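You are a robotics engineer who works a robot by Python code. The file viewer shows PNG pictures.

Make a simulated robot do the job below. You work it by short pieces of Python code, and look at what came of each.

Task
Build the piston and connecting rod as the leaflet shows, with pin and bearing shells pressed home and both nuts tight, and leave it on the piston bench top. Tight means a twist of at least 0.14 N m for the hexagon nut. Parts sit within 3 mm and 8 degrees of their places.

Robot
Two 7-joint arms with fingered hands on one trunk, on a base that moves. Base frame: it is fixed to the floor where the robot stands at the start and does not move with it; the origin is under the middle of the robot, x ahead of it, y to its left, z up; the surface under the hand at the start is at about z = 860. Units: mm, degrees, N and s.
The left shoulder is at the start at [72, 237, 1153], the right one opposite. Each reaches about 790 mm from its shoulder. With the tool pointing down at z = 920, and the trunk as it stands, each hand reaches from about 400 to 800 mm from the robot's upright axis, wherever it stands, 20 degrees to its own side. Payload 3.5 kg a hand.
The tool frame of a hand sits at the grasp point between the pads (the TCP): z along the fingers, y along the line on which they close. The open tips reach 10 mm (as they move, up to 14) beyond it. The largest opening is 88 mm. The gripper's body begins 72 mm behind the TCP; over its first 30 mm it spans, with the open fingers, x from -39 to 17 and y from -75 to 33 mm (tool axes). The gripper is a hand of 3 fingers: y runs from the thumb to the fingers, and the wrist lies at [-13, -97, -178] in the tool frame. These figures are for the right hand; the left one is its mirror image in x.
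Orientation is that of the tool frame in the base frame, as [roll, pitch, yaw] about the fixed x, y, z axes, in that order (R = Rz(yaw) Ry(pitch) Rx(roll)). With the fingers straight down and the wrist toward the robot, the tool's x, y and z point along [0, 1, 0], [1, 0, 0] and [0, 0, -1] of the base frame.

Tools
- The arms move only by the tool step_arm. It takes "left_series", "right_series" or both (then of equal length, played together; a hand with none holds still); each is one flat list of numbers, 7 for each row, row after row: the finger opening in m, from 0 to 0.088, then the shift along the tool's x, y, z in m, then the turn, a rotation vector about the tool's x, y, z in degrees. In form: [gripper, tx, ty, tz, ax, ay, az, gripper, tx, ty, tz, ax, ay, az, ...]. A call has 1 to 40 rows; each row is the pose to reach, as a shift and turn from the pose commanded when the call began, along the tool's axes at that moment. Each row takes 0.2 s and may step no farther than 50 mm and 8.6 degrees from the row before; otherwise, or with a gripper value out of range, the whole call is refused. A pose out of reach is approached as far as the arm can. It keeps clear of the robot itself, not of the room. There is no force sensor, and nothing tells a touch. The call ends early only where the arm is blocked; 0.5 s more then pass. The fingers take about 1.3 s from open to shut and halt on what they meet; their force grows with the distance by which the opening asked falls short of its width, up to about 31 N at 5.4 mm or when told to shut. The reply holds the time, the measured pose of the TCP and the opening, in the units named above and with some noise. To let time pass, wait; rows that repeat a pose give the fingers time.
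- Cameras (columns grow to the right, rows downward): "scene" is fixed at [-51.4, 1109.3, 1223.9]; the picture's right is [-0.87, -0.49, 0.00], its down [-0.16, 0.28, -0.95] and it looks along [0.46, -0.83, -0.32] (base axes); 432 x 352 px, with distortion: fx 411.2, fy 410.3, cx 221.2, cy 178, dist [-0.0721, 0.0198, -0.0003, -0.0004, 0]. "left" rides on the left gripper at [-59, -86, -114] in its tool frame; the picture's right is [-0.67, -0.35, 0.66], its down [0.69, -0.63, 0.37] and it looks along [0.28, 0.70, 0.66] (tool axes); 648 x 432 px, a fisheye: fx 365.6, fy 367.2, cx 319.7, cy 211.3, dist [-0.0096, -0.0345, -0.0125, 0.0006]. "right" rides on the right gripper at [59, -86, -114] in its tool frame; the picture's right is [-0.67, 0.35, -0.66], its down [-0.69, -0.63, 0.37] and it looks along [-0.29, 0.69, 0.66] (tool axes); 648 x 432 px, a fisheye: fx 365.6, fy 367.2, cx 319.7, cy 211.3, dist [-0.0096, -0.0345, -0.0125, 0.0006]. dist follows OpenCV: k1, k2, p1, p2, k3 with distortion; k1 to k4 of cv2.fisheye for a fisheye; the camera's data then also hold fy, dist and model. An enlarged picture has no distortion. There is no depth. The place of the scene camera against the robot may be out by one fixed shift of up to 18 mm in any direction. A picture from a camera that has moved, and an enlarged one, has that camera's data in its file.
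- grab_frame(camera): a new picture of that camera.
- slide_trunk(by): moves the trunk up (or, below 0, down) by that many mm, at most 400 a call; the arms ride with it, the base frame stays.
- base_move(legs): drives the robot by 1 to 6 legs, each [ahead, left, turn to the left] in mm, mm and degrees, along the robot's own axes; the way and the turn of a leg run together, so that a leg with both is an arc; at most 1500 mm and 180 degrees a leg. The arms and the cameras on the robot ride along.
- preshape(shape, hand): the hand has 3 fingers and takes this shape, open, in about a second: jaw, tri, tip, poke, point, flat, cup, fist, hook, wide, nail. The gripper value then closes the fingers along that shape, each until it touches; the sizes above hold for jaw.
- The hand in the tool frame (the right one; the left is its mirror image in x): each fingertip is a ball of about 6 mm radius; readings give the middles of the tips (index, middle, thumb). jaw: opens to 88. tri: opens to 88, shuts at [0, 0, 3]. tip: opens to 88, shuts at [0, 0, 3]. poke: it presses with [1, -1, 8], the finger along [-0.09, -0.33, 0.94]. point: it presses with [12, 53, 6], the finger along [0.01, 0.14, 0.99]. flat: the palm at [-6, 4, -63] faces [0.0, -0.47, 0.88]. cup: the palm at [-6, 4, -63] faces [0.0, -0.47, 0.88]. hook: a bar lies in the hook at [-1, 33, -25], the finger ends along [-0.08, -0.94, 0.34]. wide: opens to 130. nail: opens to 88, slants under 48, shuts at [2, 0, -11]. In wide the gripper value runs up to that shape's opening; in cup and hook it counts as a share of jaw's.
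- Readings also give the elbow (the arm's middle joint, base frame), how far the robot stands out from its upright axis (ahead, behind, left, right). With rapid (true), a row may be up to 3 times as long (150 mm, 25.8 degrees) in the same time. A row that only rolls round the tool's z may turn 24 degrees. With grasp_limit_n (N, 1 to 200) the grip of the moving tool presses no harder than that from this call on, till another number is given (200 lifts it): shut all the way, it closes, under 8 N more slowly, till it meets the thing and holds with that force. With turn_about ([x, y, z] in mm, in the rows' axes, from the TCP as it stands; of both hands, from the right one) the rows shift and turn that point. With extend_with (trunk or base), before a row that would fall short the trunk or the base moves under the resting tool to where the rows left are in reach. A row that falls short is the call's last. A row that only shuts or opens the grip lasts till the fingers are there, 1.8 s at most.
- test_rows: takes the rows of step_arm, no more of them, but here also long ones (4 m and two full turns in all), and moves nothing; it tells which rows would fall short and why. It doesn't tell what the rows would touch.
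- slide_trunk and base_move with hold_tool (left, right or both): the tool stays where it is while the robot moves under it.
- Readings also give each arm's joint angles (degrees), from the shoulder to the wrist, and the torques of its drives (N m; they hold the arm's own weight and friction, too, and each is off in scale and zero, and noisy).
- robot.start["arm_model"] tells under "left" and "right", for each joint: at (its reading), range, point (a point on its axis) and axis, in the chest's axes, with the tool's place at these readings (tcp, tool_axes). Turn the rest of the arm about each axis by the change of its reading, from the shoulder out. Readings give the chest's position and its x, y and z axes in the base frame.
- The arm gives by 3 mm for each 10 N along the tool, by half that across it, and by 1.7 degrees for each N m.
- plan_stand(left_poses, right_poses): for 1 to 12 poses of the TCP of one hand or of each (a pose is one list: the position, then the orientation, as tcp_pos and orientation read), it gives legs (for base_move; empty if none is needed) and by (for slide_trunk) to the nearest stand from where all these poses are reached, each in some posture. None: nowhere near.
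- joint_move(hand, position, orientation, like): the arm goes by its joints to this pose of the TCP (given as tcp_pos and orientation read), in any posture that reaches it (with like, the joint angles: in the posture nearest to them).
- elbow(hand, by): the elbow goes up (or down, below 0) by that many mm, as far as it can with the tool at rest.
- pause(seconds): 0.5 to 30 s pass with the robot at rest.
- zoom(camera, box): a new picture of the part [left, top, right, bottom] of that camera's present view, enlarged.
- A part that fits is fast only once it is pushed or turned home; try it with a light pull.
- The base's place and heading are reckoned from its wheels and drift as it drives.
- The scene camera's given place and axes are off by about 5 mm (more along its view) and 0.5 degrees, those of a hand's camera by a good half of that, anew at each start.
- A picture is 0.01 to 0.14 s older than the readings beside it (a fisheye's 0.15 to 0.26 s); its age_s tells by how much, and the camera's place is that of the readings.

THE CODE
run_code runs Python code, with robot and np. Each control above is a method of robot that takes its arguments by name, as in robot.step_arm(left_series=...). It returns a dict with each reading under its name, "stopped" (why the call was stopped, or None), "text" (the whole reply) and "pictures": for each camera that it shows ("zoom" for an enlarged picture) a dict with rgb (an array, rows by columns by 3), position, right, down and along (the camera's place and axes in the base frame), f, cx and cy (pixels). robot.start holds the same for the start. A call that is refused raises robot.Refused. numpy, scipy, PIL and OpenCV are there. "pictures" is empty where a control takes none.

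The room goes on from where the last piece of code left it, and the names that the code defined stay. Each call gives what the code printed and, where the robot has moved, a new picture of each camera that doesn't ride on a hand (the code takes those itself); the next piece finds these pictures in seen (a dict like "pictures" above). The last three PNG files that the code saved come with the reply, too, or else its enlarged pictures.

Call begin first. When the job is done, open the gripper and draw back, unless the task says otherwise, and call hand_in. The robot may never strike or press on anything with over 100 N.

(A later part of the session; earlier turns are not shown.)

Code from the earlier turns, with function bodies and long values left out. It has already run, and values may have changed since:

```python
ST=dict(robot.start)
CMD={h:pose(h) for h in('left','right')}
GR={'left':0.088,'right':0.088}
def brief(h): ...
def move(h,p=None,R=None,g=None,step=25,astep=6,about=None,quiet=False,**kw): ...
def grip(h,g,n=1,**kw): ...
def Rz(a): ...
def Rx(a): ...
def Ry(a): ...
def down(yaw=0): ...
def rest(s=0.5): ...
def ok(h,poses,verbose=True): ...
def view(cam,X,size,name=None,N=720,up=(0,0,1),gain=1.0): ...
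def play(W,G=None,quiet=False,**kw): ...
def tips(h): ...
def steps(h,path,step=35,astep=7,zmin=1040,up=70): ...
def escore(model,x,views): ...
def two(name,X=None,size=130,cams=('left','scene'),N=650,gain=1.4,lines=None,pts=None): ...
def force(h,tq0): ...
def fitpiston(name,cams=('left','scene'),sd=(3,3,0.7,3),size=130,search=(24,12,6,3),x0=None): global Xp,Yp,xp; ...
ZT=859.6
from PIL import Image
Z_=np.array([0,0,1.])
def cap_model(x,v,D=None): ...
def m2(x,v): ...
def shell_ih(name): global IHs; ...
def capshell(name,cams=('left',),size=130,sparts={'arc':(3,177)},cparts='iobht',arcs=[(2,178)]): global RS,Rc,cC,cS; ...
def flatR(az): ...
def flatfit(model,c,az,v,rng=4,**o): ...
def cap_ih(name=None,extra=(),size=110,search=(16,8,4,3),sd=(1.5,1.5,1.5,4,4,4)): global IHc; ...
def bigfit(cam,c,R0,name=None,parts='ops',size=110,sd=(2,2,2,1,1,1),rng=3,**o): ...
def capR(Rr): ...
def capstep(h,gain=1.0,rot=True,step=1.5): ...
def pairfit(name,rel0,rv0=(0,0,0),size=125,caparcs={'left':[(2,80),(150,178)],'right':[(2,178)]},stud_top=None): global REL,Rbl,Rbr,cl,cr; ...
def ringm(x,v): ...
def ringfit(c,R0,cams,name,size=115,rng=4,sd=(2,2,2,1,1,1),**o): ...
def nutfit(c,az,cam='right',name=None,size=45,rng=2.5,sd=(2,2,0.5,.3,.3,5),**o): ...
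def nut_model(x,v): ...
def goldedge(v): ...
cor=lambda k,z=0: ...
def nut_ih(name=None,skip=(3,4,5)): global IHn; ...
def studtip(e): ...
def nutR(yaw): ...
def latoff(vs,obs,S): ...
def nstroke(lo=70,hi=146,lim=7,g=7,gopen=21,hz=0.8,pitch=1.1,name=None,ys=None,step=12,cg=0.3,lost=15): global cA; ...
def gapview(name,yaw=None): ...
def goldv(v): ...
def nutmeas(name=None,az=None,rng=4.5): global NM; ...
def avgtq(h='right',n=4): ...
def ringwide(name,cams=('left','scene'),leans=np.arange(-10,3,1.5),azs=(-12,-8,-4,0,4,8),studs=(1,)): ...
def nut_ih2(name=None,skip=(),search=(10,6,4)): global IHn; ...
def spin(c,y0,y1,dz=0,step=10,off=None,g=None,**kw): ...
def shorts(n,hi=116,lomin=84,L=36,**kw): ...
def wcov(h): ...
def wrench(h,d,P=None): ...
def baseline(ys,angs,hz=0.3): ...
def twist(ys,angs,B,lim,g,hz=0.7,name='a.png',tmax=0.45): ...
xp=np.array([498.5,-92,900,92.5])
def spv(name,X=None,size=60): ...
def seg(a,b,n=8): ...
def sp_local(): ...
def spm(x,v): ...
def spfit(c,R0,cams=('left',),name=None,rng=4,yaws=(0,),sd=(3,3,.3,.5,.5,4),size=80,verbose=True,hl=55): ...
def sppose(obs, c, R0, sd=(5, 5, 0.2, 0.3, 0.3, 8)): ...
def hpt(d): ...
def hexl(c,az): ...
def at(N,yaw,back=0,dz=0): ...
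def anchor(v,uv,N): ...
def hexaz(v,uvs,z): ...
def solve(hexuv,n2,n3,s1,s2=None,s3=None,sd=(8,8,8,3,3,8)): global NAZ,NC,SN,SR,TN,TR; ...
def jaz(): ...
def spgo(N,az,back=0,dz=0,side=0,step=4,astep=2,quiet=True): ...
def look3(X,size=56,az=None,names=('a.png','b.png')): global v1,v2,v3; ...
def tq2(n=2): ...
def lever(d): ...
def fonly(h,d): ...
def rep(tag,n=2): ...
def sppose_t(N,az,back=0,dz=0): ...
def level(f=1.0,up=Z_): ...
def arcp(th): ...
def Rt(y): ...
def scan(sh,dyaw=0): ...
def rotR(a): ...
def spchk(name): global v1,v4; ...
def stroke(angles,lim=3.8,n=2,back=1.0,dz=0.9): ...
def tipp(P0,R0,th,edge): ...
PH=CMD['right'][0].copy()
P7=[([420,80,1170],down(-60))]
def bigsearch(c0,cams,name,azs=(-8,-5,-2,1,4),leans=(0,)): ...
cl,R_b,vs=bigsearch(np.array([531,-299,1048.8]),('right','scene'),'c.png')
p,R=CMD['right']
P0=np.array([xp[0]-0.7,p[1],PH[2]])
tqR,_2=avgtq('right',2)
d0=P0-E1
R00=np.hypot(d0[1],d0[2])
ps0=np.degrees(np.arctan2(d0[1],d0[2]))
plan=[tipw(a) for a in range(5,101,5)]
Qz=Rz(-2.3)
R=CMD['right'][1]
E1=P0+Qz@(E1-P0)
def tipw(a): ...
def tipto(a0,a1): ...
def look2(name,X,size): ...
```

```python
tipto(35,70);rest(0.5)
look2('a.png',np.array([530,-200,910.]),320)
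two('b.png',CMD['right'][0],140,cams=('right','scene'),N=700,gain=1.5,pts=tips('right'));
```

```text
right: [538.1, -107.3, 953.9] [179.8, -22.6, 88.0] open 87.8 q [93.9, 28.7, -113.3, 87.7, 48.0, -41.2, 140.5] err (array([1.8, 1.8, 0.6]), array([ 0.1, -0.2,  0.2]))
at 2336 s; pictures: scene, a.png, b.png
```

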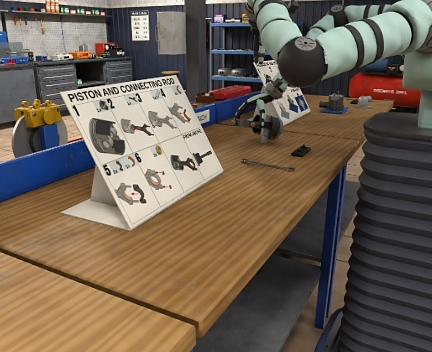

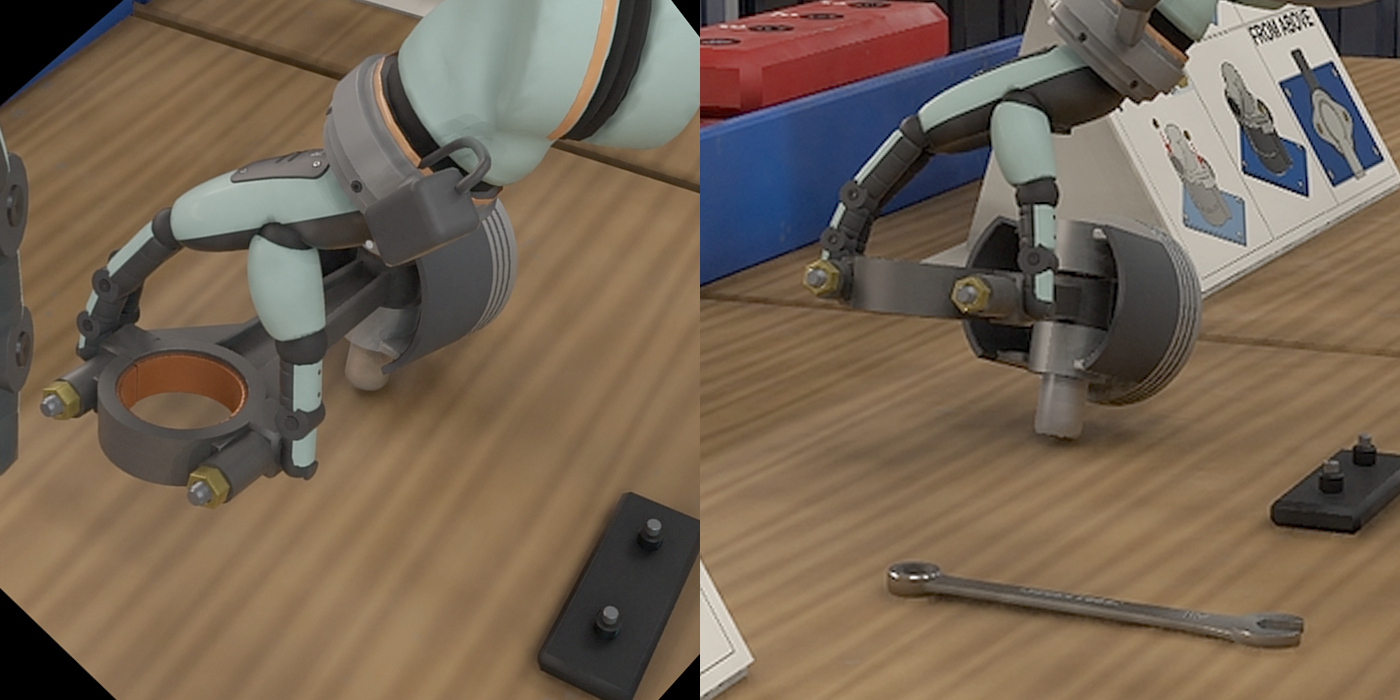

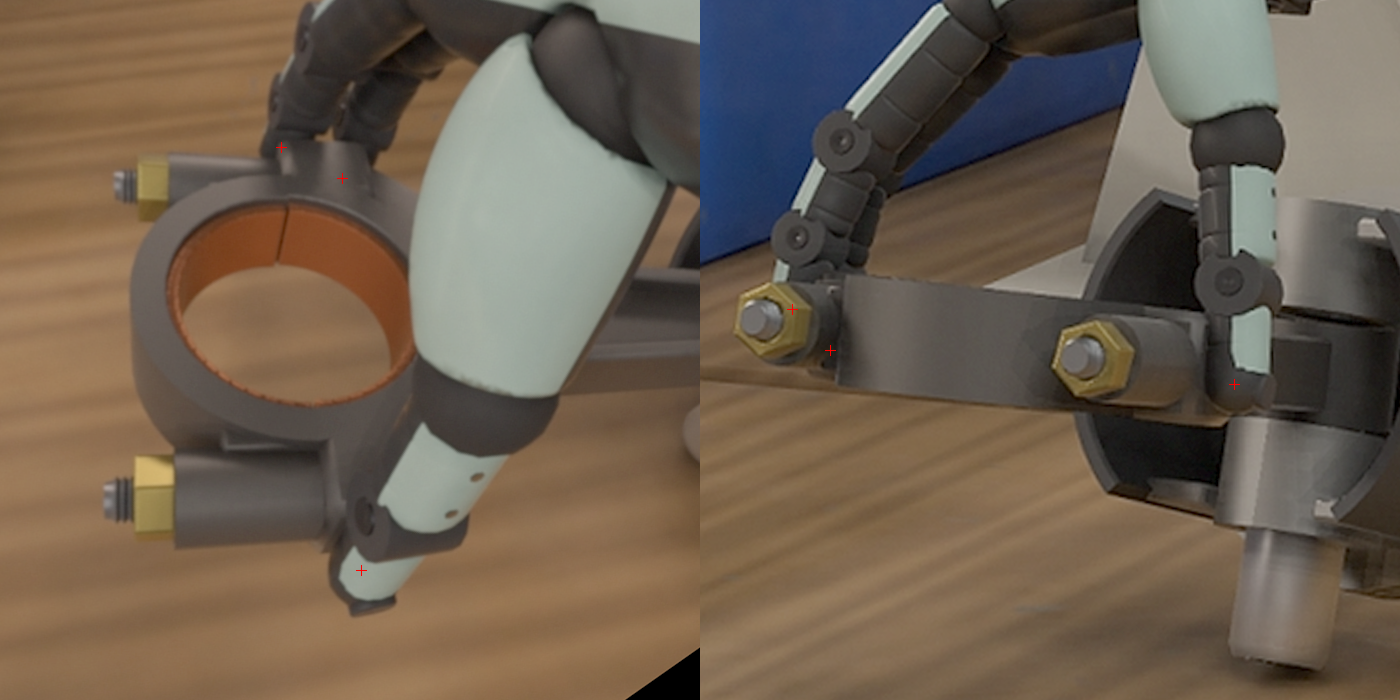

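```python
def tipd(a,dy):
    p,R=tipw(a);return (p+Qz@np.array([0,dy,0]),R)
TS=[70,0.]
def tipgo(a1,dy1,da=2.0):
    n=int(np.ceil(max(abs(a1-TS[0])/da,abs(dy1-TS[1])/5)));W=[tipd(TS[0]+(a1-TS[0])*k/n,TS[1]+(dy1-TS[1])*k/n) for k in range(1,n+1)]
    if not ok('right',W): return None
    r=play({'right':W},{'right':[GR['right']]*len(W)});TS[:]=[a1,dy1];return r
def pinv(name,size=110):
    X=np.array([531,-238+TS[1],890.]);return two(name,X,size,cams=('left','scene'),N=700,gain=1.6)
pinv('a.png')
tipgo(80,8);rest(0.5);pinv('b.png')
two('c.png',CMD['right'][0],140,cams=('left','scene'),N=700,gain=1.5,pts=tips('right'));
```

```text
right: [538.1, -87.5, 924.0] [179.9, -12.3, 87.7] open 87.4 q [95.7, 16.7, -118.3, 77.2, 61.5, -45.5, 133.4] err (array([ 0.9, -0.4,  0.1]), array([-0.2, -0.1, -0. ]))
at 2339 s; pictures: scene, a.png, b.png, c.png
```

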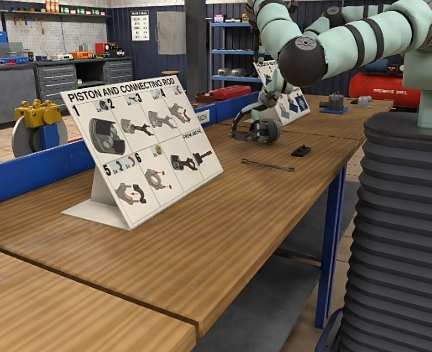

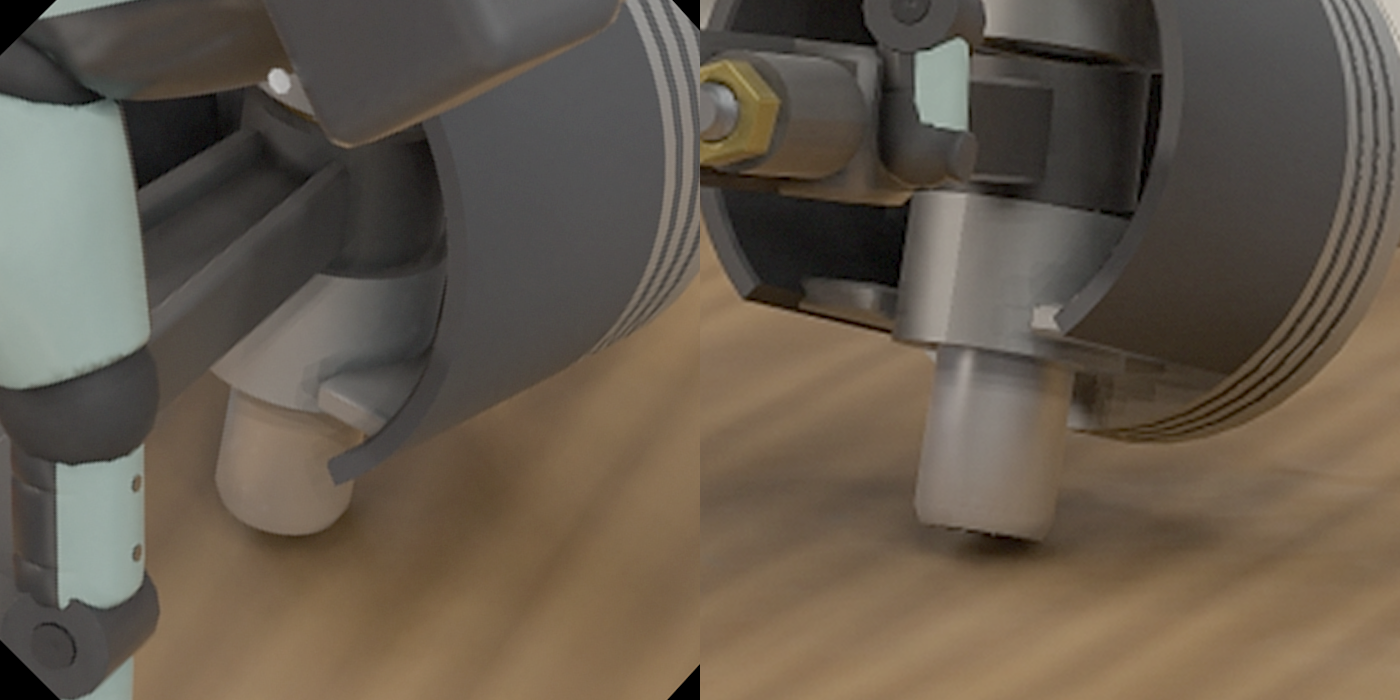

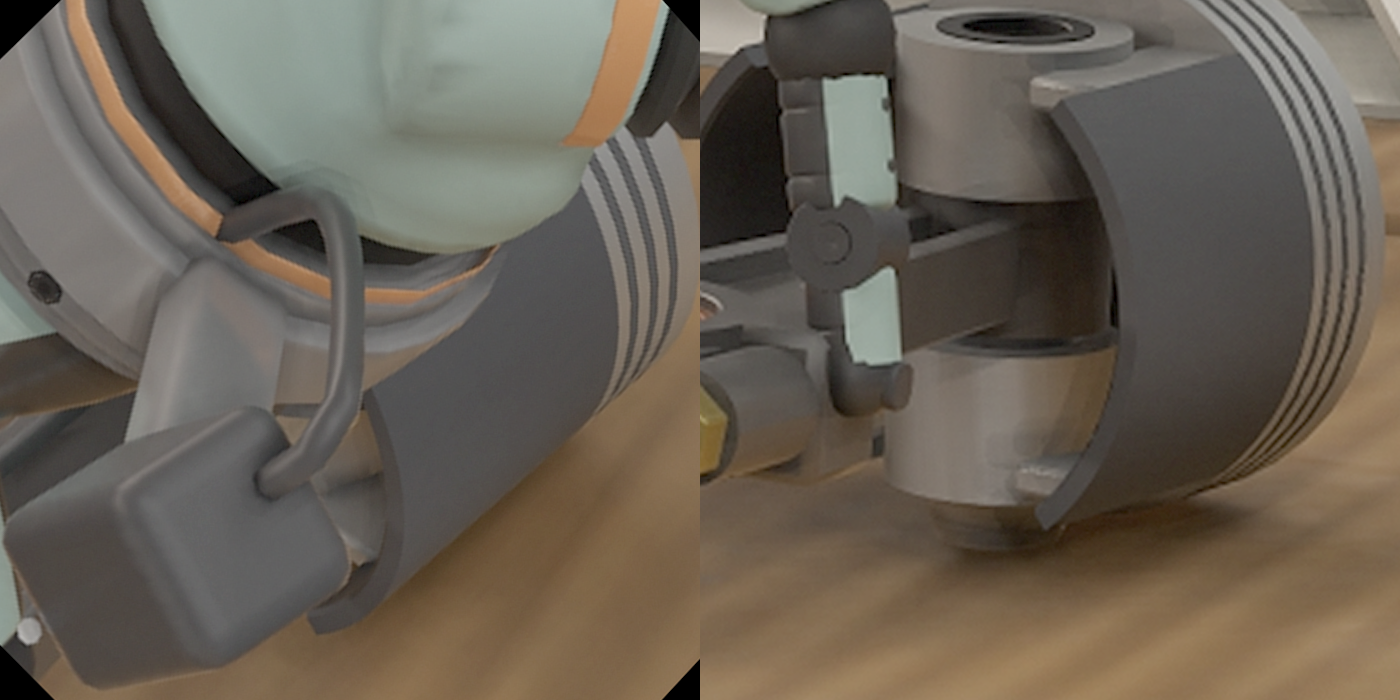

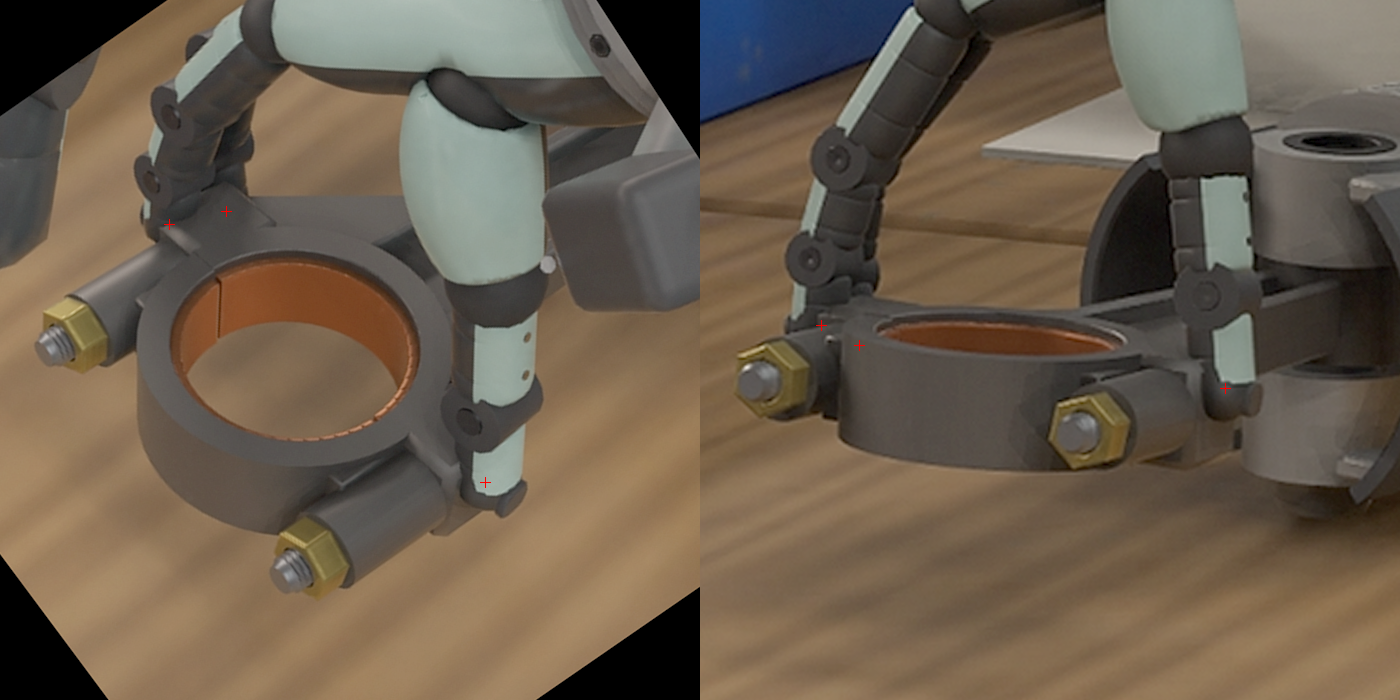

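```python
import inspect
brief('right'); brief('left')
```

```text
at 2339 s; pictures: none, as the robot has not moved
```

```python
print(brief('right')); print(brief('left'))
pinv('a.png')
Xb=np.array([538,-95,915.])
two('b.png',Xb,140,cams=('left','scene'),N=700,gain=1.6)
p=robot.grab_frame(camera='right')['pictures']['right']
Image.fromarray(p['rgb']).resize((1296,864),Image.LANCZOS).save('c.png')
print(CMD['right'], ST['right_opening'], ST['right_joint torques'])
```

```text
right: [538.2, -87.6, 924.0] [179.9, -12.3, 87.7] open 86.9 q [95.7, 16.7, -118.3, 77.2, 61.5, -45.5, 133.4]
left: [420.7, 82.2, 1170.6] [-179.9, 0.1, 29.9] open 26.6 q [44.7, 57.5, -12.1, 116.0, 123.2, -109.0, 28.4]
(array([537.18, -87.12, 923.87]), array([[ 0.04,  1.  ,  0.01],
       [ 0.98, -0.04,  0.22],
       [ 0.22,  0.  , -0.98]])) 86.9 [17.14, 5.99, 6.07, -2.97, -0.75, -0.24, 0.05]
at 2339 s; pictures: a.png, b.png, c.png
```

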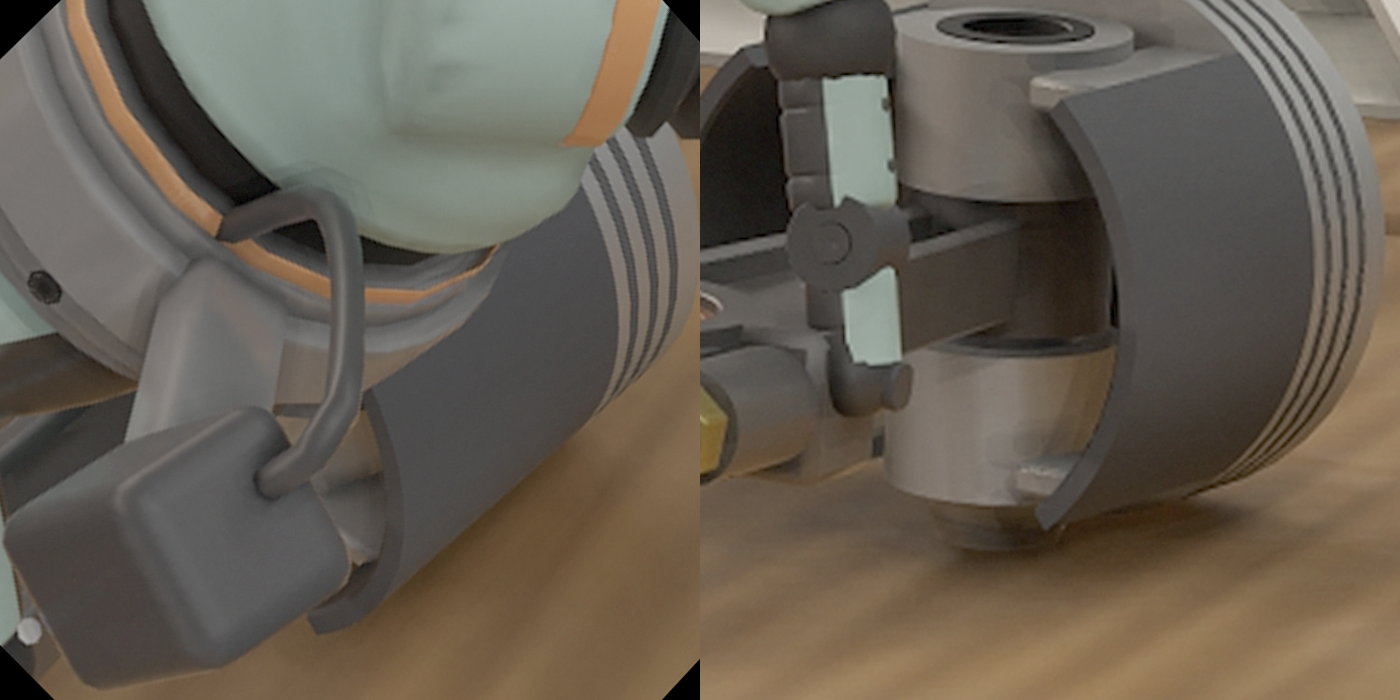

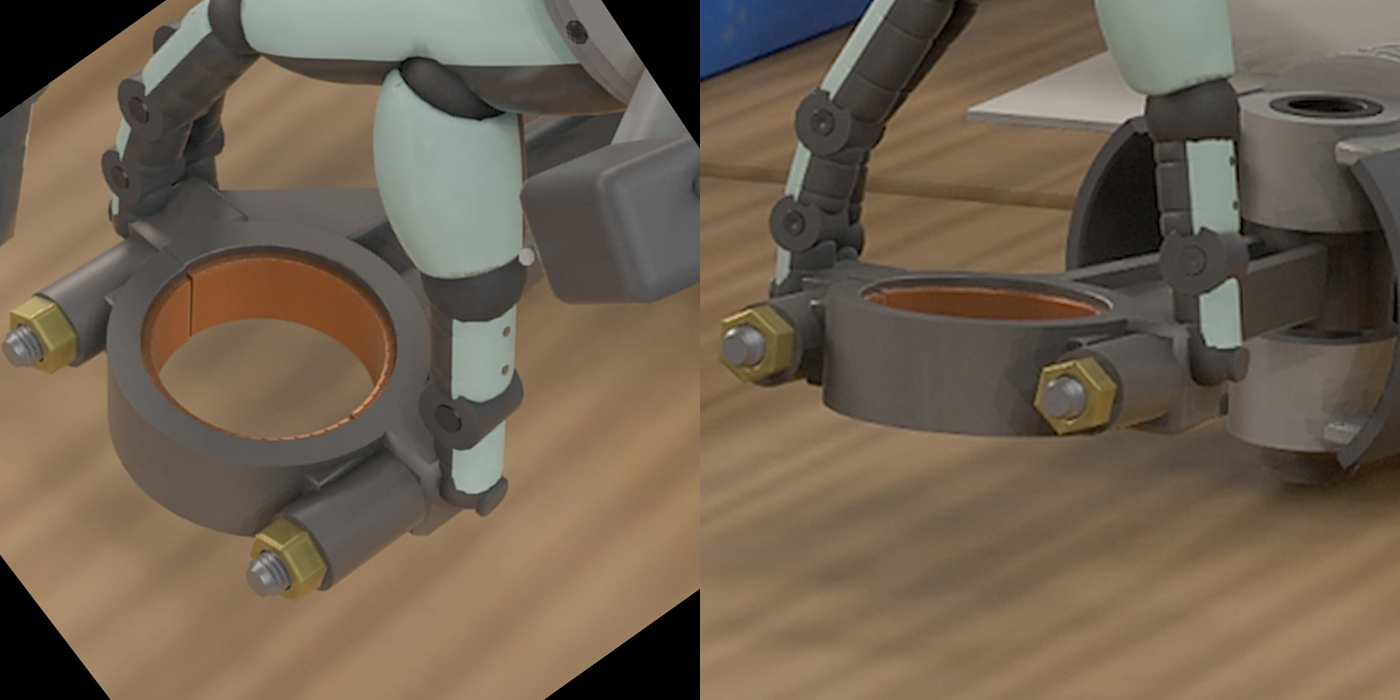

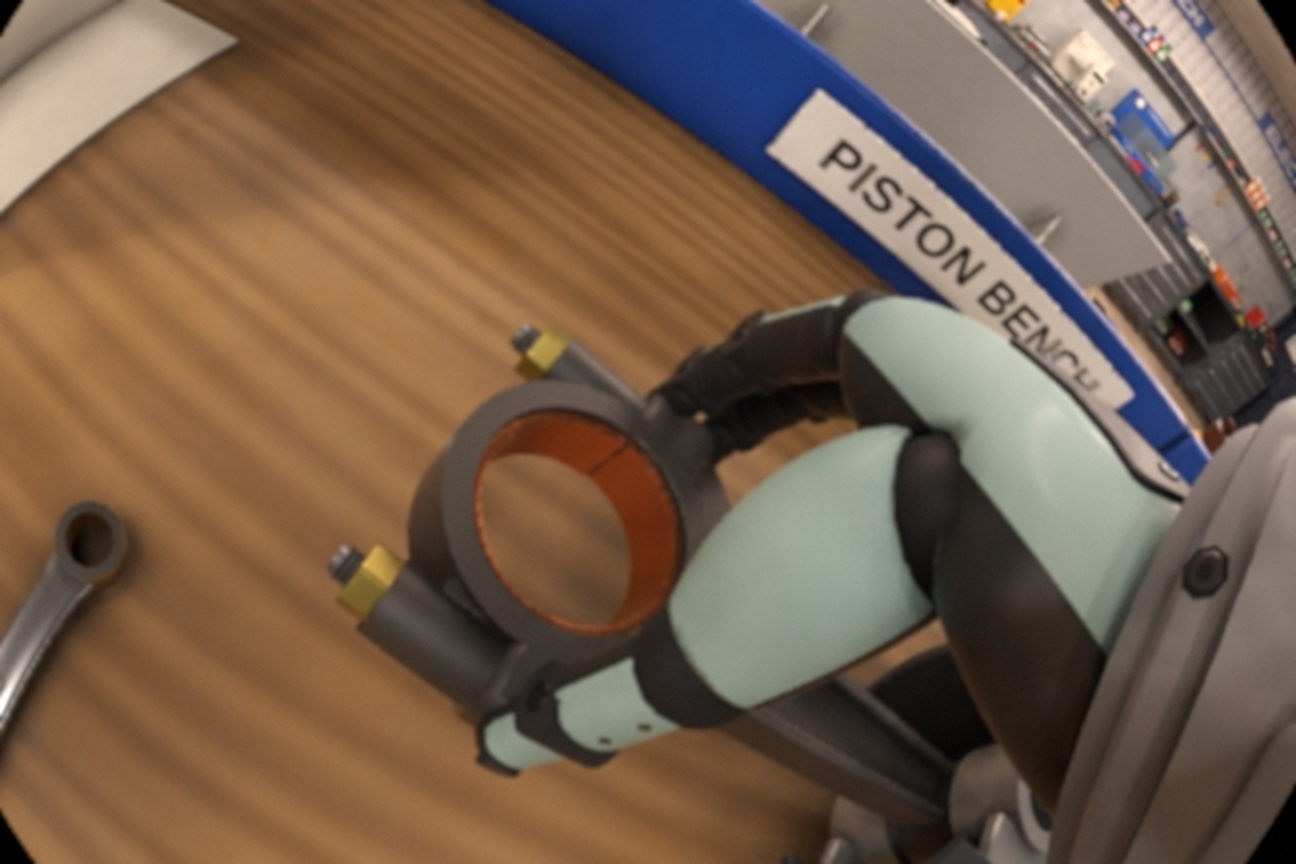

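```python
for a in [80,83,86,89,92,95]: print(a,tipd(a,8)[0])
tq0=avgtq('right',3) if True else None
print(tq0)
for a in [83,86,88]:
    r=tipgo(a,8)
    print(a,force('right',tq0))
two('b.png',np.array([535,-150,890.]),260,cams=('left','scene'),N=700,gain=1.6)
```

```text
80 [537.18 -87.12 923.87]
83 [537.31 -83.96 914.63]
86 [537.42 -81.28 905.23]
89 [537.5  -79.1  895.71]
92 [537.57 -77.42 886.08]
95 [537.62 -76.25 876.38]
(array([17.47,  5.82,  5.95, -2.97, -0.68, -0.33,  0.04]), array([0.12, 0.04, 0.13, 0.09, 0.03, 0.03, 0.01]))
right: [539.4, -84.9, 914.7] [179.9, -9.3, 87.5] open 85.9 q [95.5, 13.7, -119.2, 74.0, 65.4, -47.3, 130.6] err (array([ 2.1, -0.9,  0.1]), array([-0.2, -0.1, -0.2]))
Traceback (most recent call last):
  File "code349", line 7, in <module>
    print(a,force('right',tq0))
            ~~~~~^^^^^^^^^^^^^
  File "code90", line 5, in force
    return np.linalg.lstsq(J*w[:,None],d*w,rcond=None)[0]
           ~~~~~~~~~~~~~~~^^^^^^^^^^^^^^^^^^^^^^^^^^^^
numpy.linalg.LinAlgError: Incompatible dimensions
at 2341 s; pictures: scene
```

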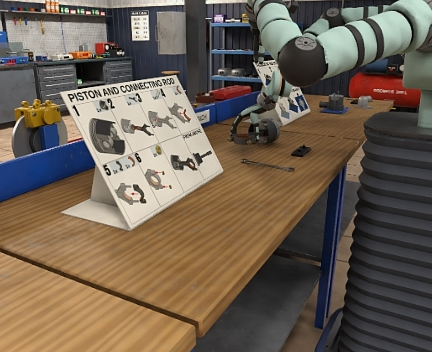

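```python
tq0=tq0[0]
print(force('right',tq0))
for a in [86,88]:
    r=tipgo(a,8)
    print(a,force('right',tq0))
two('b.png',np.array([535,-150,890.]),260,cams=('left','scene'),N=700,gain=1.6)
two('a.png',np.array([535,-90,885.]),130,cams=('left','scene'),N=700,gain=1.6)
```

```text
[ 0.37  0.78 -0.32]
right: [540.0, -81.3, 906.4] [179.8, -6.4, 87.8] open 85.9 q [92.6, 12.1, -116.5, 70.5, 67.2, -51.2, 126.1] err (array([ 2.6, -0. ,  1.2]), array([-0.1, -0.2,  0.1]))
86 [0.79 1.03 0.04]
right: [539.3, -80.3, 898.6] [180.0, -4.5, 87.9] open 85.9 q [92.1, 10.2, -116.9, 68.1, 69.5, -52.4, 123.9] err (array([ 1.8, -0.5, -0.3]), array([-0. , -0. ,  0.2]))
88 [ 2.38  1.61 -3.28]
at 2343 s; pictures: scene, b.png, a.png
```

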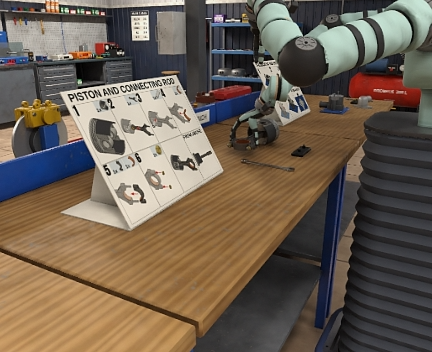

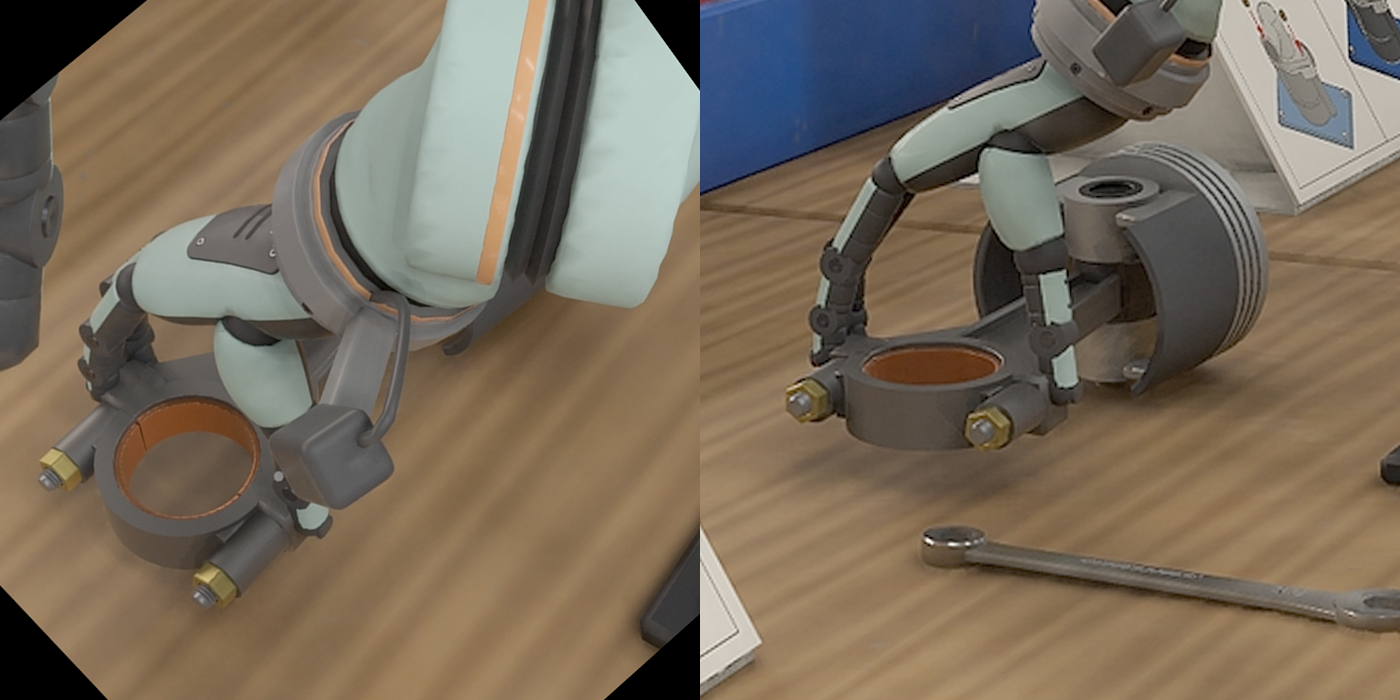

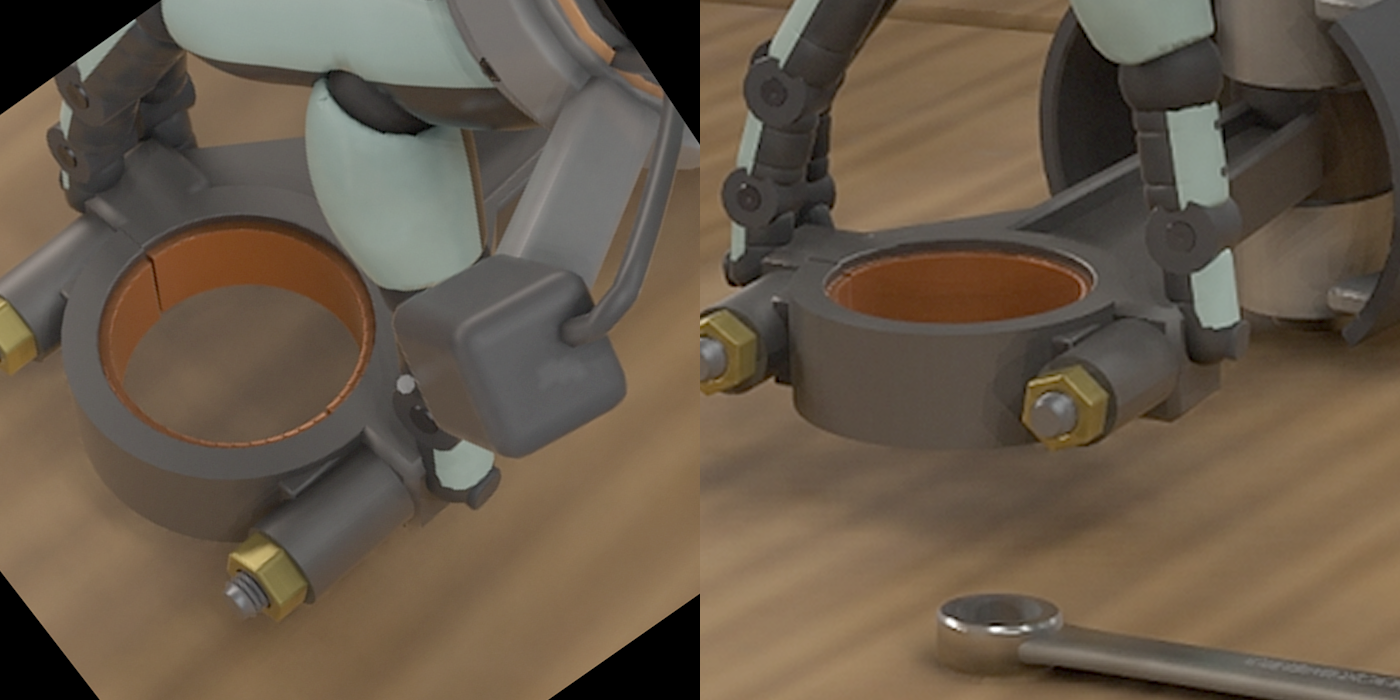

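```python
for a in [89.5,91,92]:
    r=tipgo(a,8)
    f=force('right',tq0);print(a,f)
    if f[2]<-7: break
two('a.png',np.array([535,-90,880.]),130,cams=('left','scene'),N=700,gain=1.6)
pinv('b.png')
```

```text
right: [538.5, -79.7, 894.4] [179.9, -2.8, 87.6] open 86.0 q [91.8, 8.6, -117.1, 66.1, 71.1, -53.7, 122.6] err (array([ 1. , -0.9,  0.3]), array([-0.2, -0.1, -0.1]))
89.5 [ 1.09  1.09 -1.4 ]
right: [538.3, -78.8, 890.2] [179.9, -1.5, 87.7] open 87.1 q [91.2, 7.4, -117.3, 64.3, 72.3, -54.5, 121.3] err (array([ 0.7, -0.9,  0.9]), array([-0. , -0.1, -0. ]))
91 [ 0.15 -0.3  -1.11]
right: [539.5, -78.9, 887.1] [180.0, -0.2, 87.6] open 87.1 q [90.8, 6.2, -117.4, 62.7, 73.6, -55.5, 120.0] err (array([ 1.9, -1.5,  1. ]), array([-0.3,  0. , -0.1]))
92 [ 1.89  1.02 -3.84]
at 2345 s; pictures: scene, a.png, b.png
```

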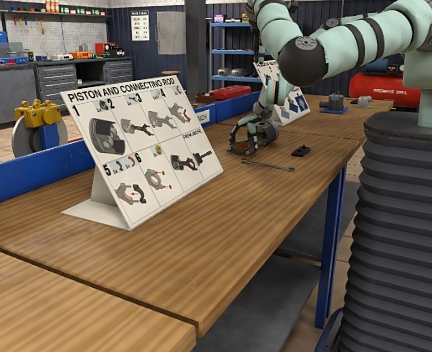

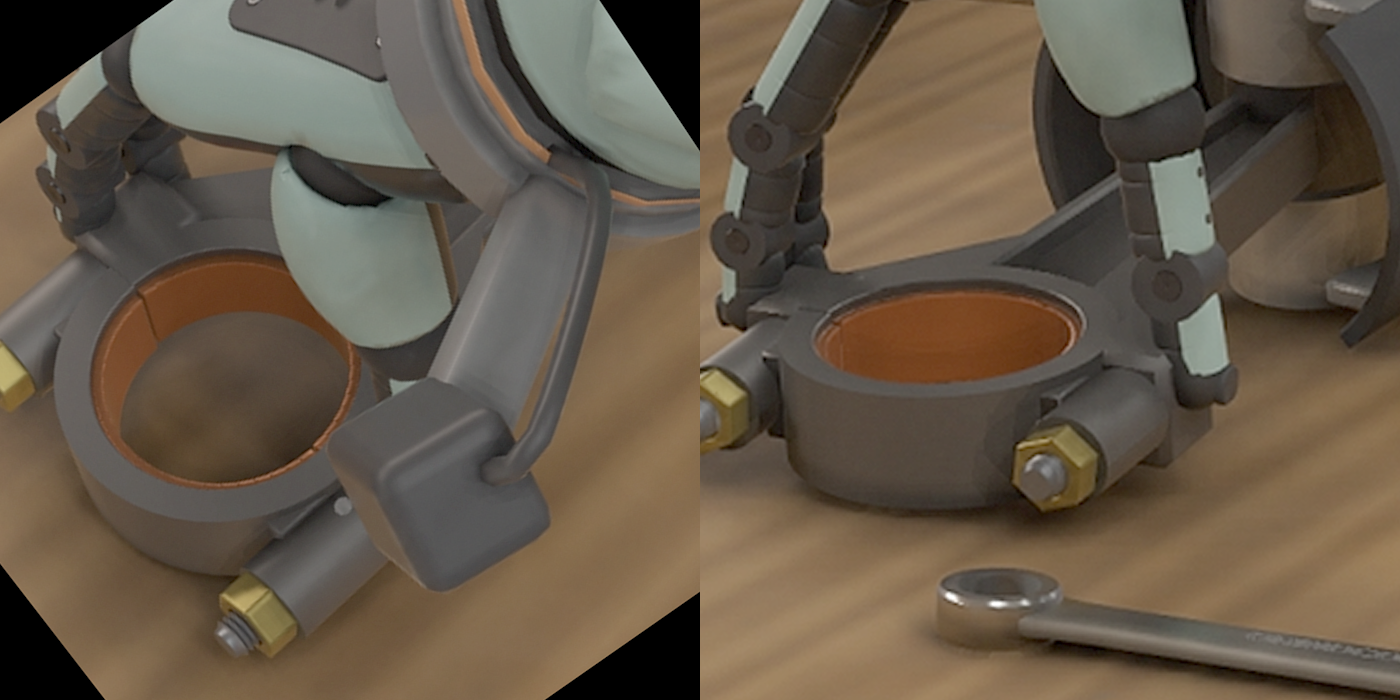

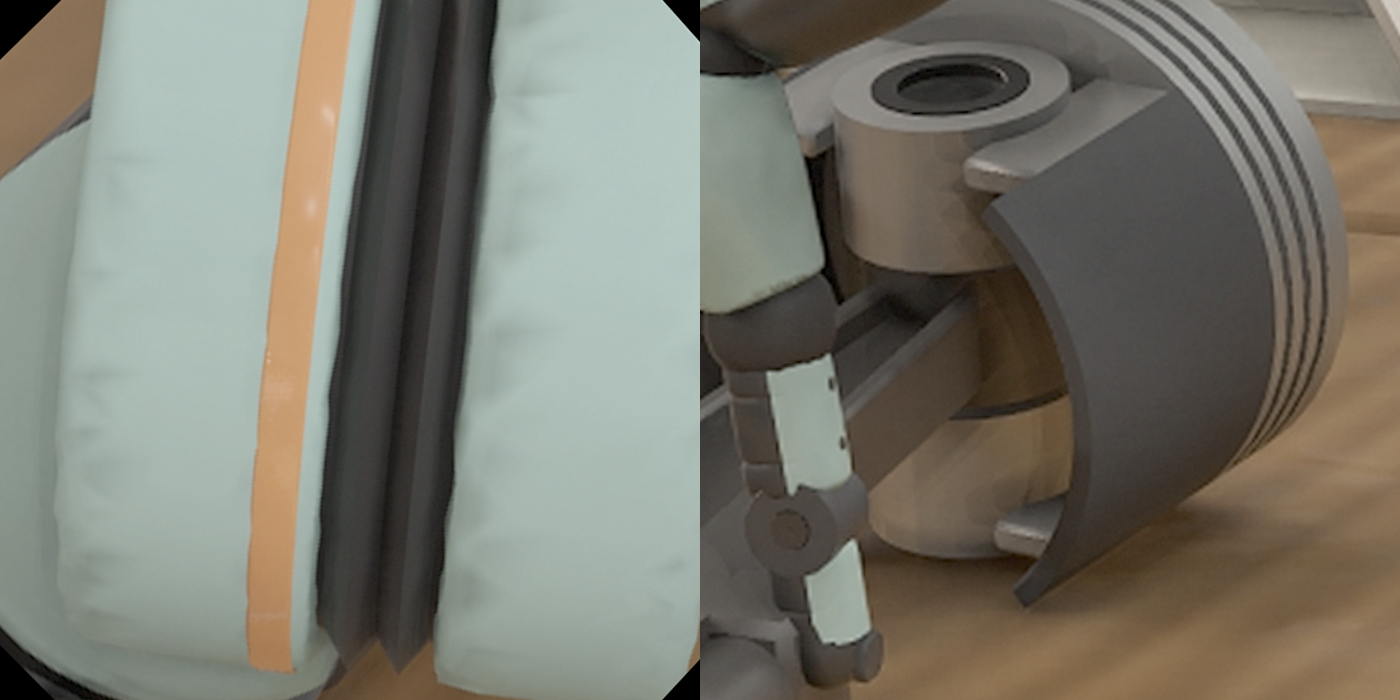

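```python
for a in [92.6,93.2]:
    r=tipgo(a,8)
    f=force('right',tq0);print(a,f)
    if f[2]<-9: break
two('a.png',np.array([535,-90,880.]),130,cams=('left','scene'),N=700,gain=1.6)
print(tips('right') if 'tips' in globals() else '')
```

```text
right: [538.8, -77.8, 886.2] [179.8, 0.3, 87.5] open 87.2 q [90.5, 5.6, -117.4, 61.8, 74.0, -56.0, 119.6] err (array([ 1.2, -0.7,  2.1]), array([-0.2, -0.2, -0.2]))
92.6 [ 0.65  0.43 -2.54]
right: [538.7, -77.7, 885.8] [179.7, 0.9, 87.6] open 87.2 q [90.3, 5.1, -117.4, 60.9, 74.5, -56.3, 118.8] err (array([ 1.1, -0.8,  3.6]), array([-0.2, -0.3, -0.1]))
93.2 [ 0.42  0.84 -9.79]
[[588.89 -74.21 885.17]
 [585.03 -90.53 881.02]
 [498.9  -75.1  881.38]]
at 2346 s; pictures: scene, a.png
```

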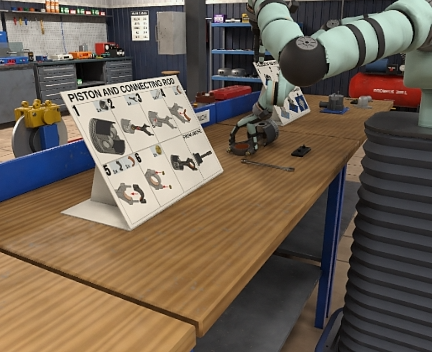

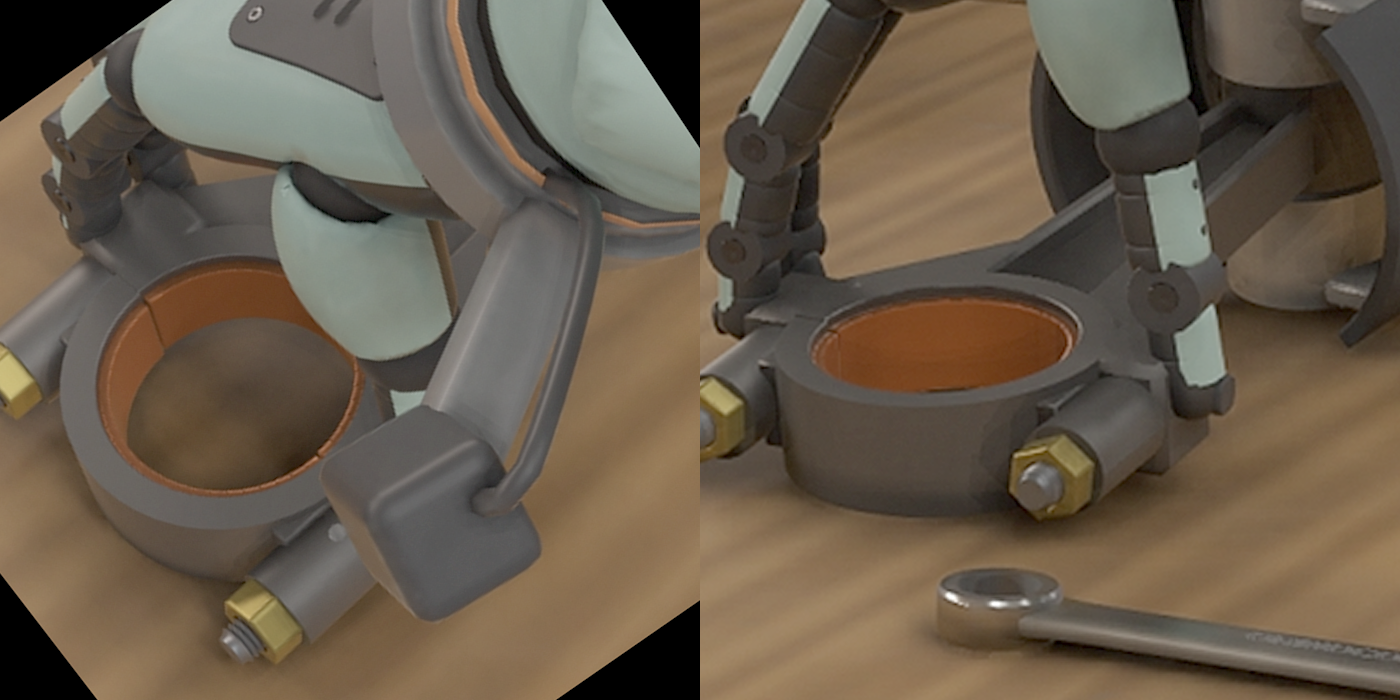

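```python
tipgo(92.2,8)
grip('right',96,3)
grip('right',112,3)
p0,R0=CMD['right']
tgt=[(p0+[0,0,40],R0),(p0+[0,20,110],R0)]
if ok('right',tgt): steps('right',tgt,step=20,zmin=0)
two('a.png',np.array([535,-150,890.]),280,cams=('right','scene'),N=700,gain=1.6)
two('b.png',np.array([535,-150,890.]),280,cams=('left','scene'),N=700,gain=1.6)
```

```text
right: [538.2, -78.3, 886.8] [-179.9, -0.1, 87.6] open 87.2 q [90.6, 6.0, -117.2, 62.3, 73.7, -55.8, 119.8] err (array([ 0.6, -1. ,  1.4]), array([-0.2,  0.1, -0.1]))
right: [539.5, -78.1, 886.7] [179.8, -0.3, 87.6] open 86.5 q [90.5, 6.0, -117.2, 62.1, 73.5, -55.6, 119.8] err (array([ 1.9, -0.8,  1.3]), array([-0. , -0.2, -0.1]))
right: [539.1, -78.1, 886.3] [179.9, -0.3, 87.6] open 113.1 q [90.4, 6.0, -117.2, 62.1, 73.6, -55.6, 119.6] err (array([ 1.5, -0.8,  0.9]), array([-0. , -0.1, -0.1]))
right: [539.3, -78.0, 927.7] [179.8, -0.3, 87.6] open 113.0 q [97.2, 9.9, -116.3, 69.8, 77.6, -58.0, 121.0] (array([ 1.7, -0.7,  2.3]), array([-0. , -0.2, -0.1])) [335.9, -291.7, 1279.7]
right: [539.8, -57.5, 995.8] [179.9, -0.3, 87.6] open 113.0 q [104.3, 11.8, -112.2, 72.5, 86.6, -62.4, 117.4] (array([ 2.2, -0.2,  0.4]), array([-0. , -0.1, -0.1])) [329.0, -292.6, 1325.7]
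at 2355 s; pictures: scene, a.png, b.png
```

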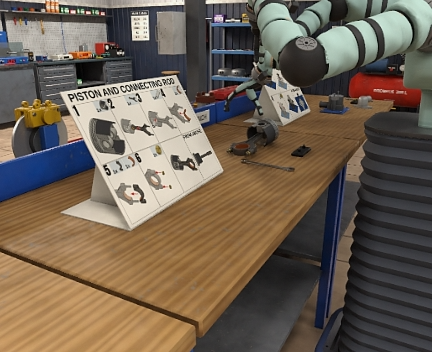

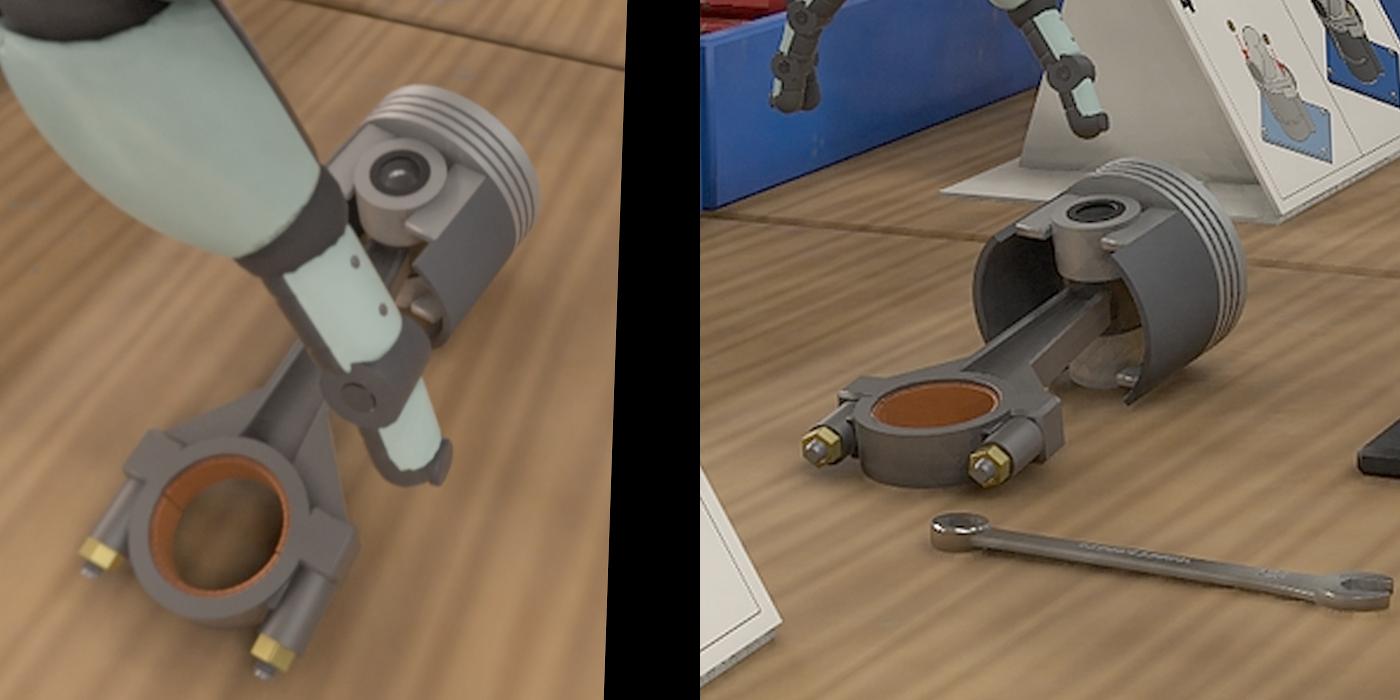

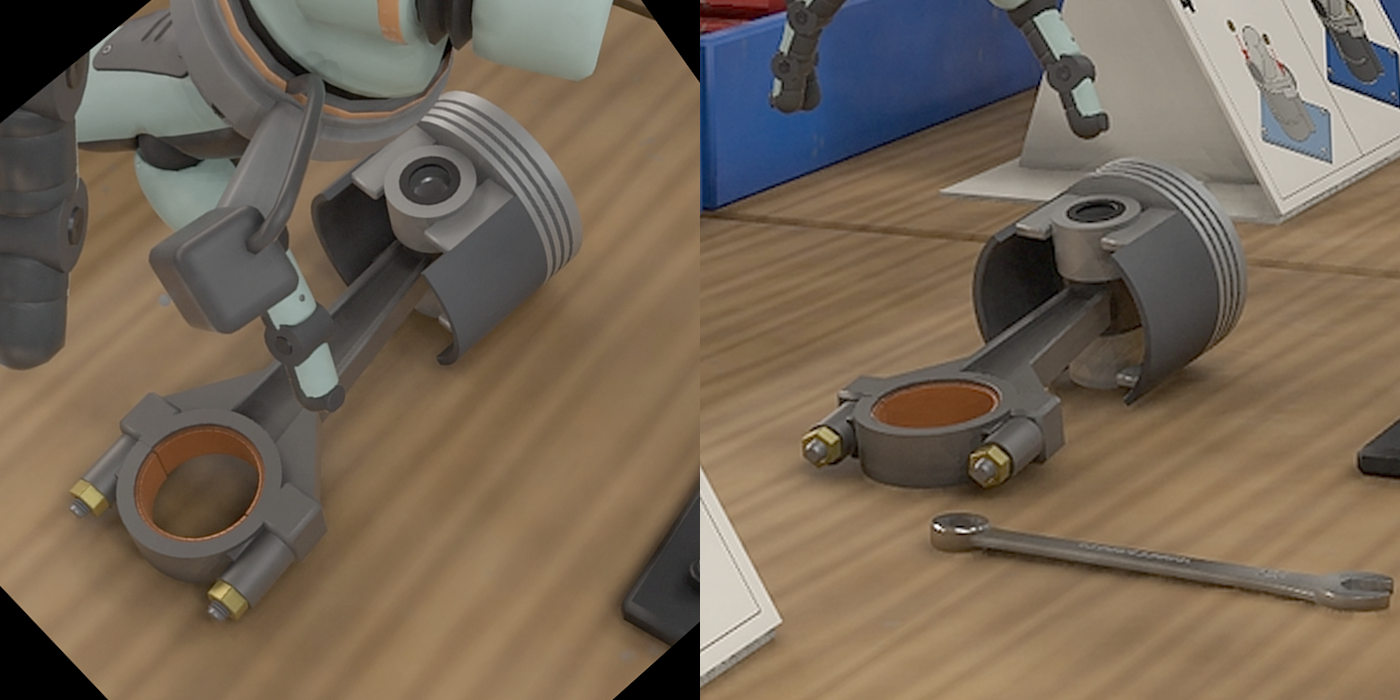

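```python
Xtop=np.array([535,-214,935.])
two('a.png',Xtop,60,cams=('left','right'),N=700,gain=1.8)
z=robot.zoom(camera='scene',box=[55,70,230,235])['pictures']['zoom']
Image.fromarray(z['rgb']).resize((1100,int(1100*z['rgb'].shape[0]/z['rgb'].shape[1])),Image.LANCZOS).save('b.png')
z=robot.zoom(camera='scene',box=[65,82,165,160])['pictures']['zoom']
Image.fromarray(z['rgb']).resize((1300,int(1300*z['rgb'].shape[0]/z['rgb'].shape[1])),Image.LANCZOS).save('c.png')
```

```text
at 2355 s; pictures: a.png, b.png, c.png
```

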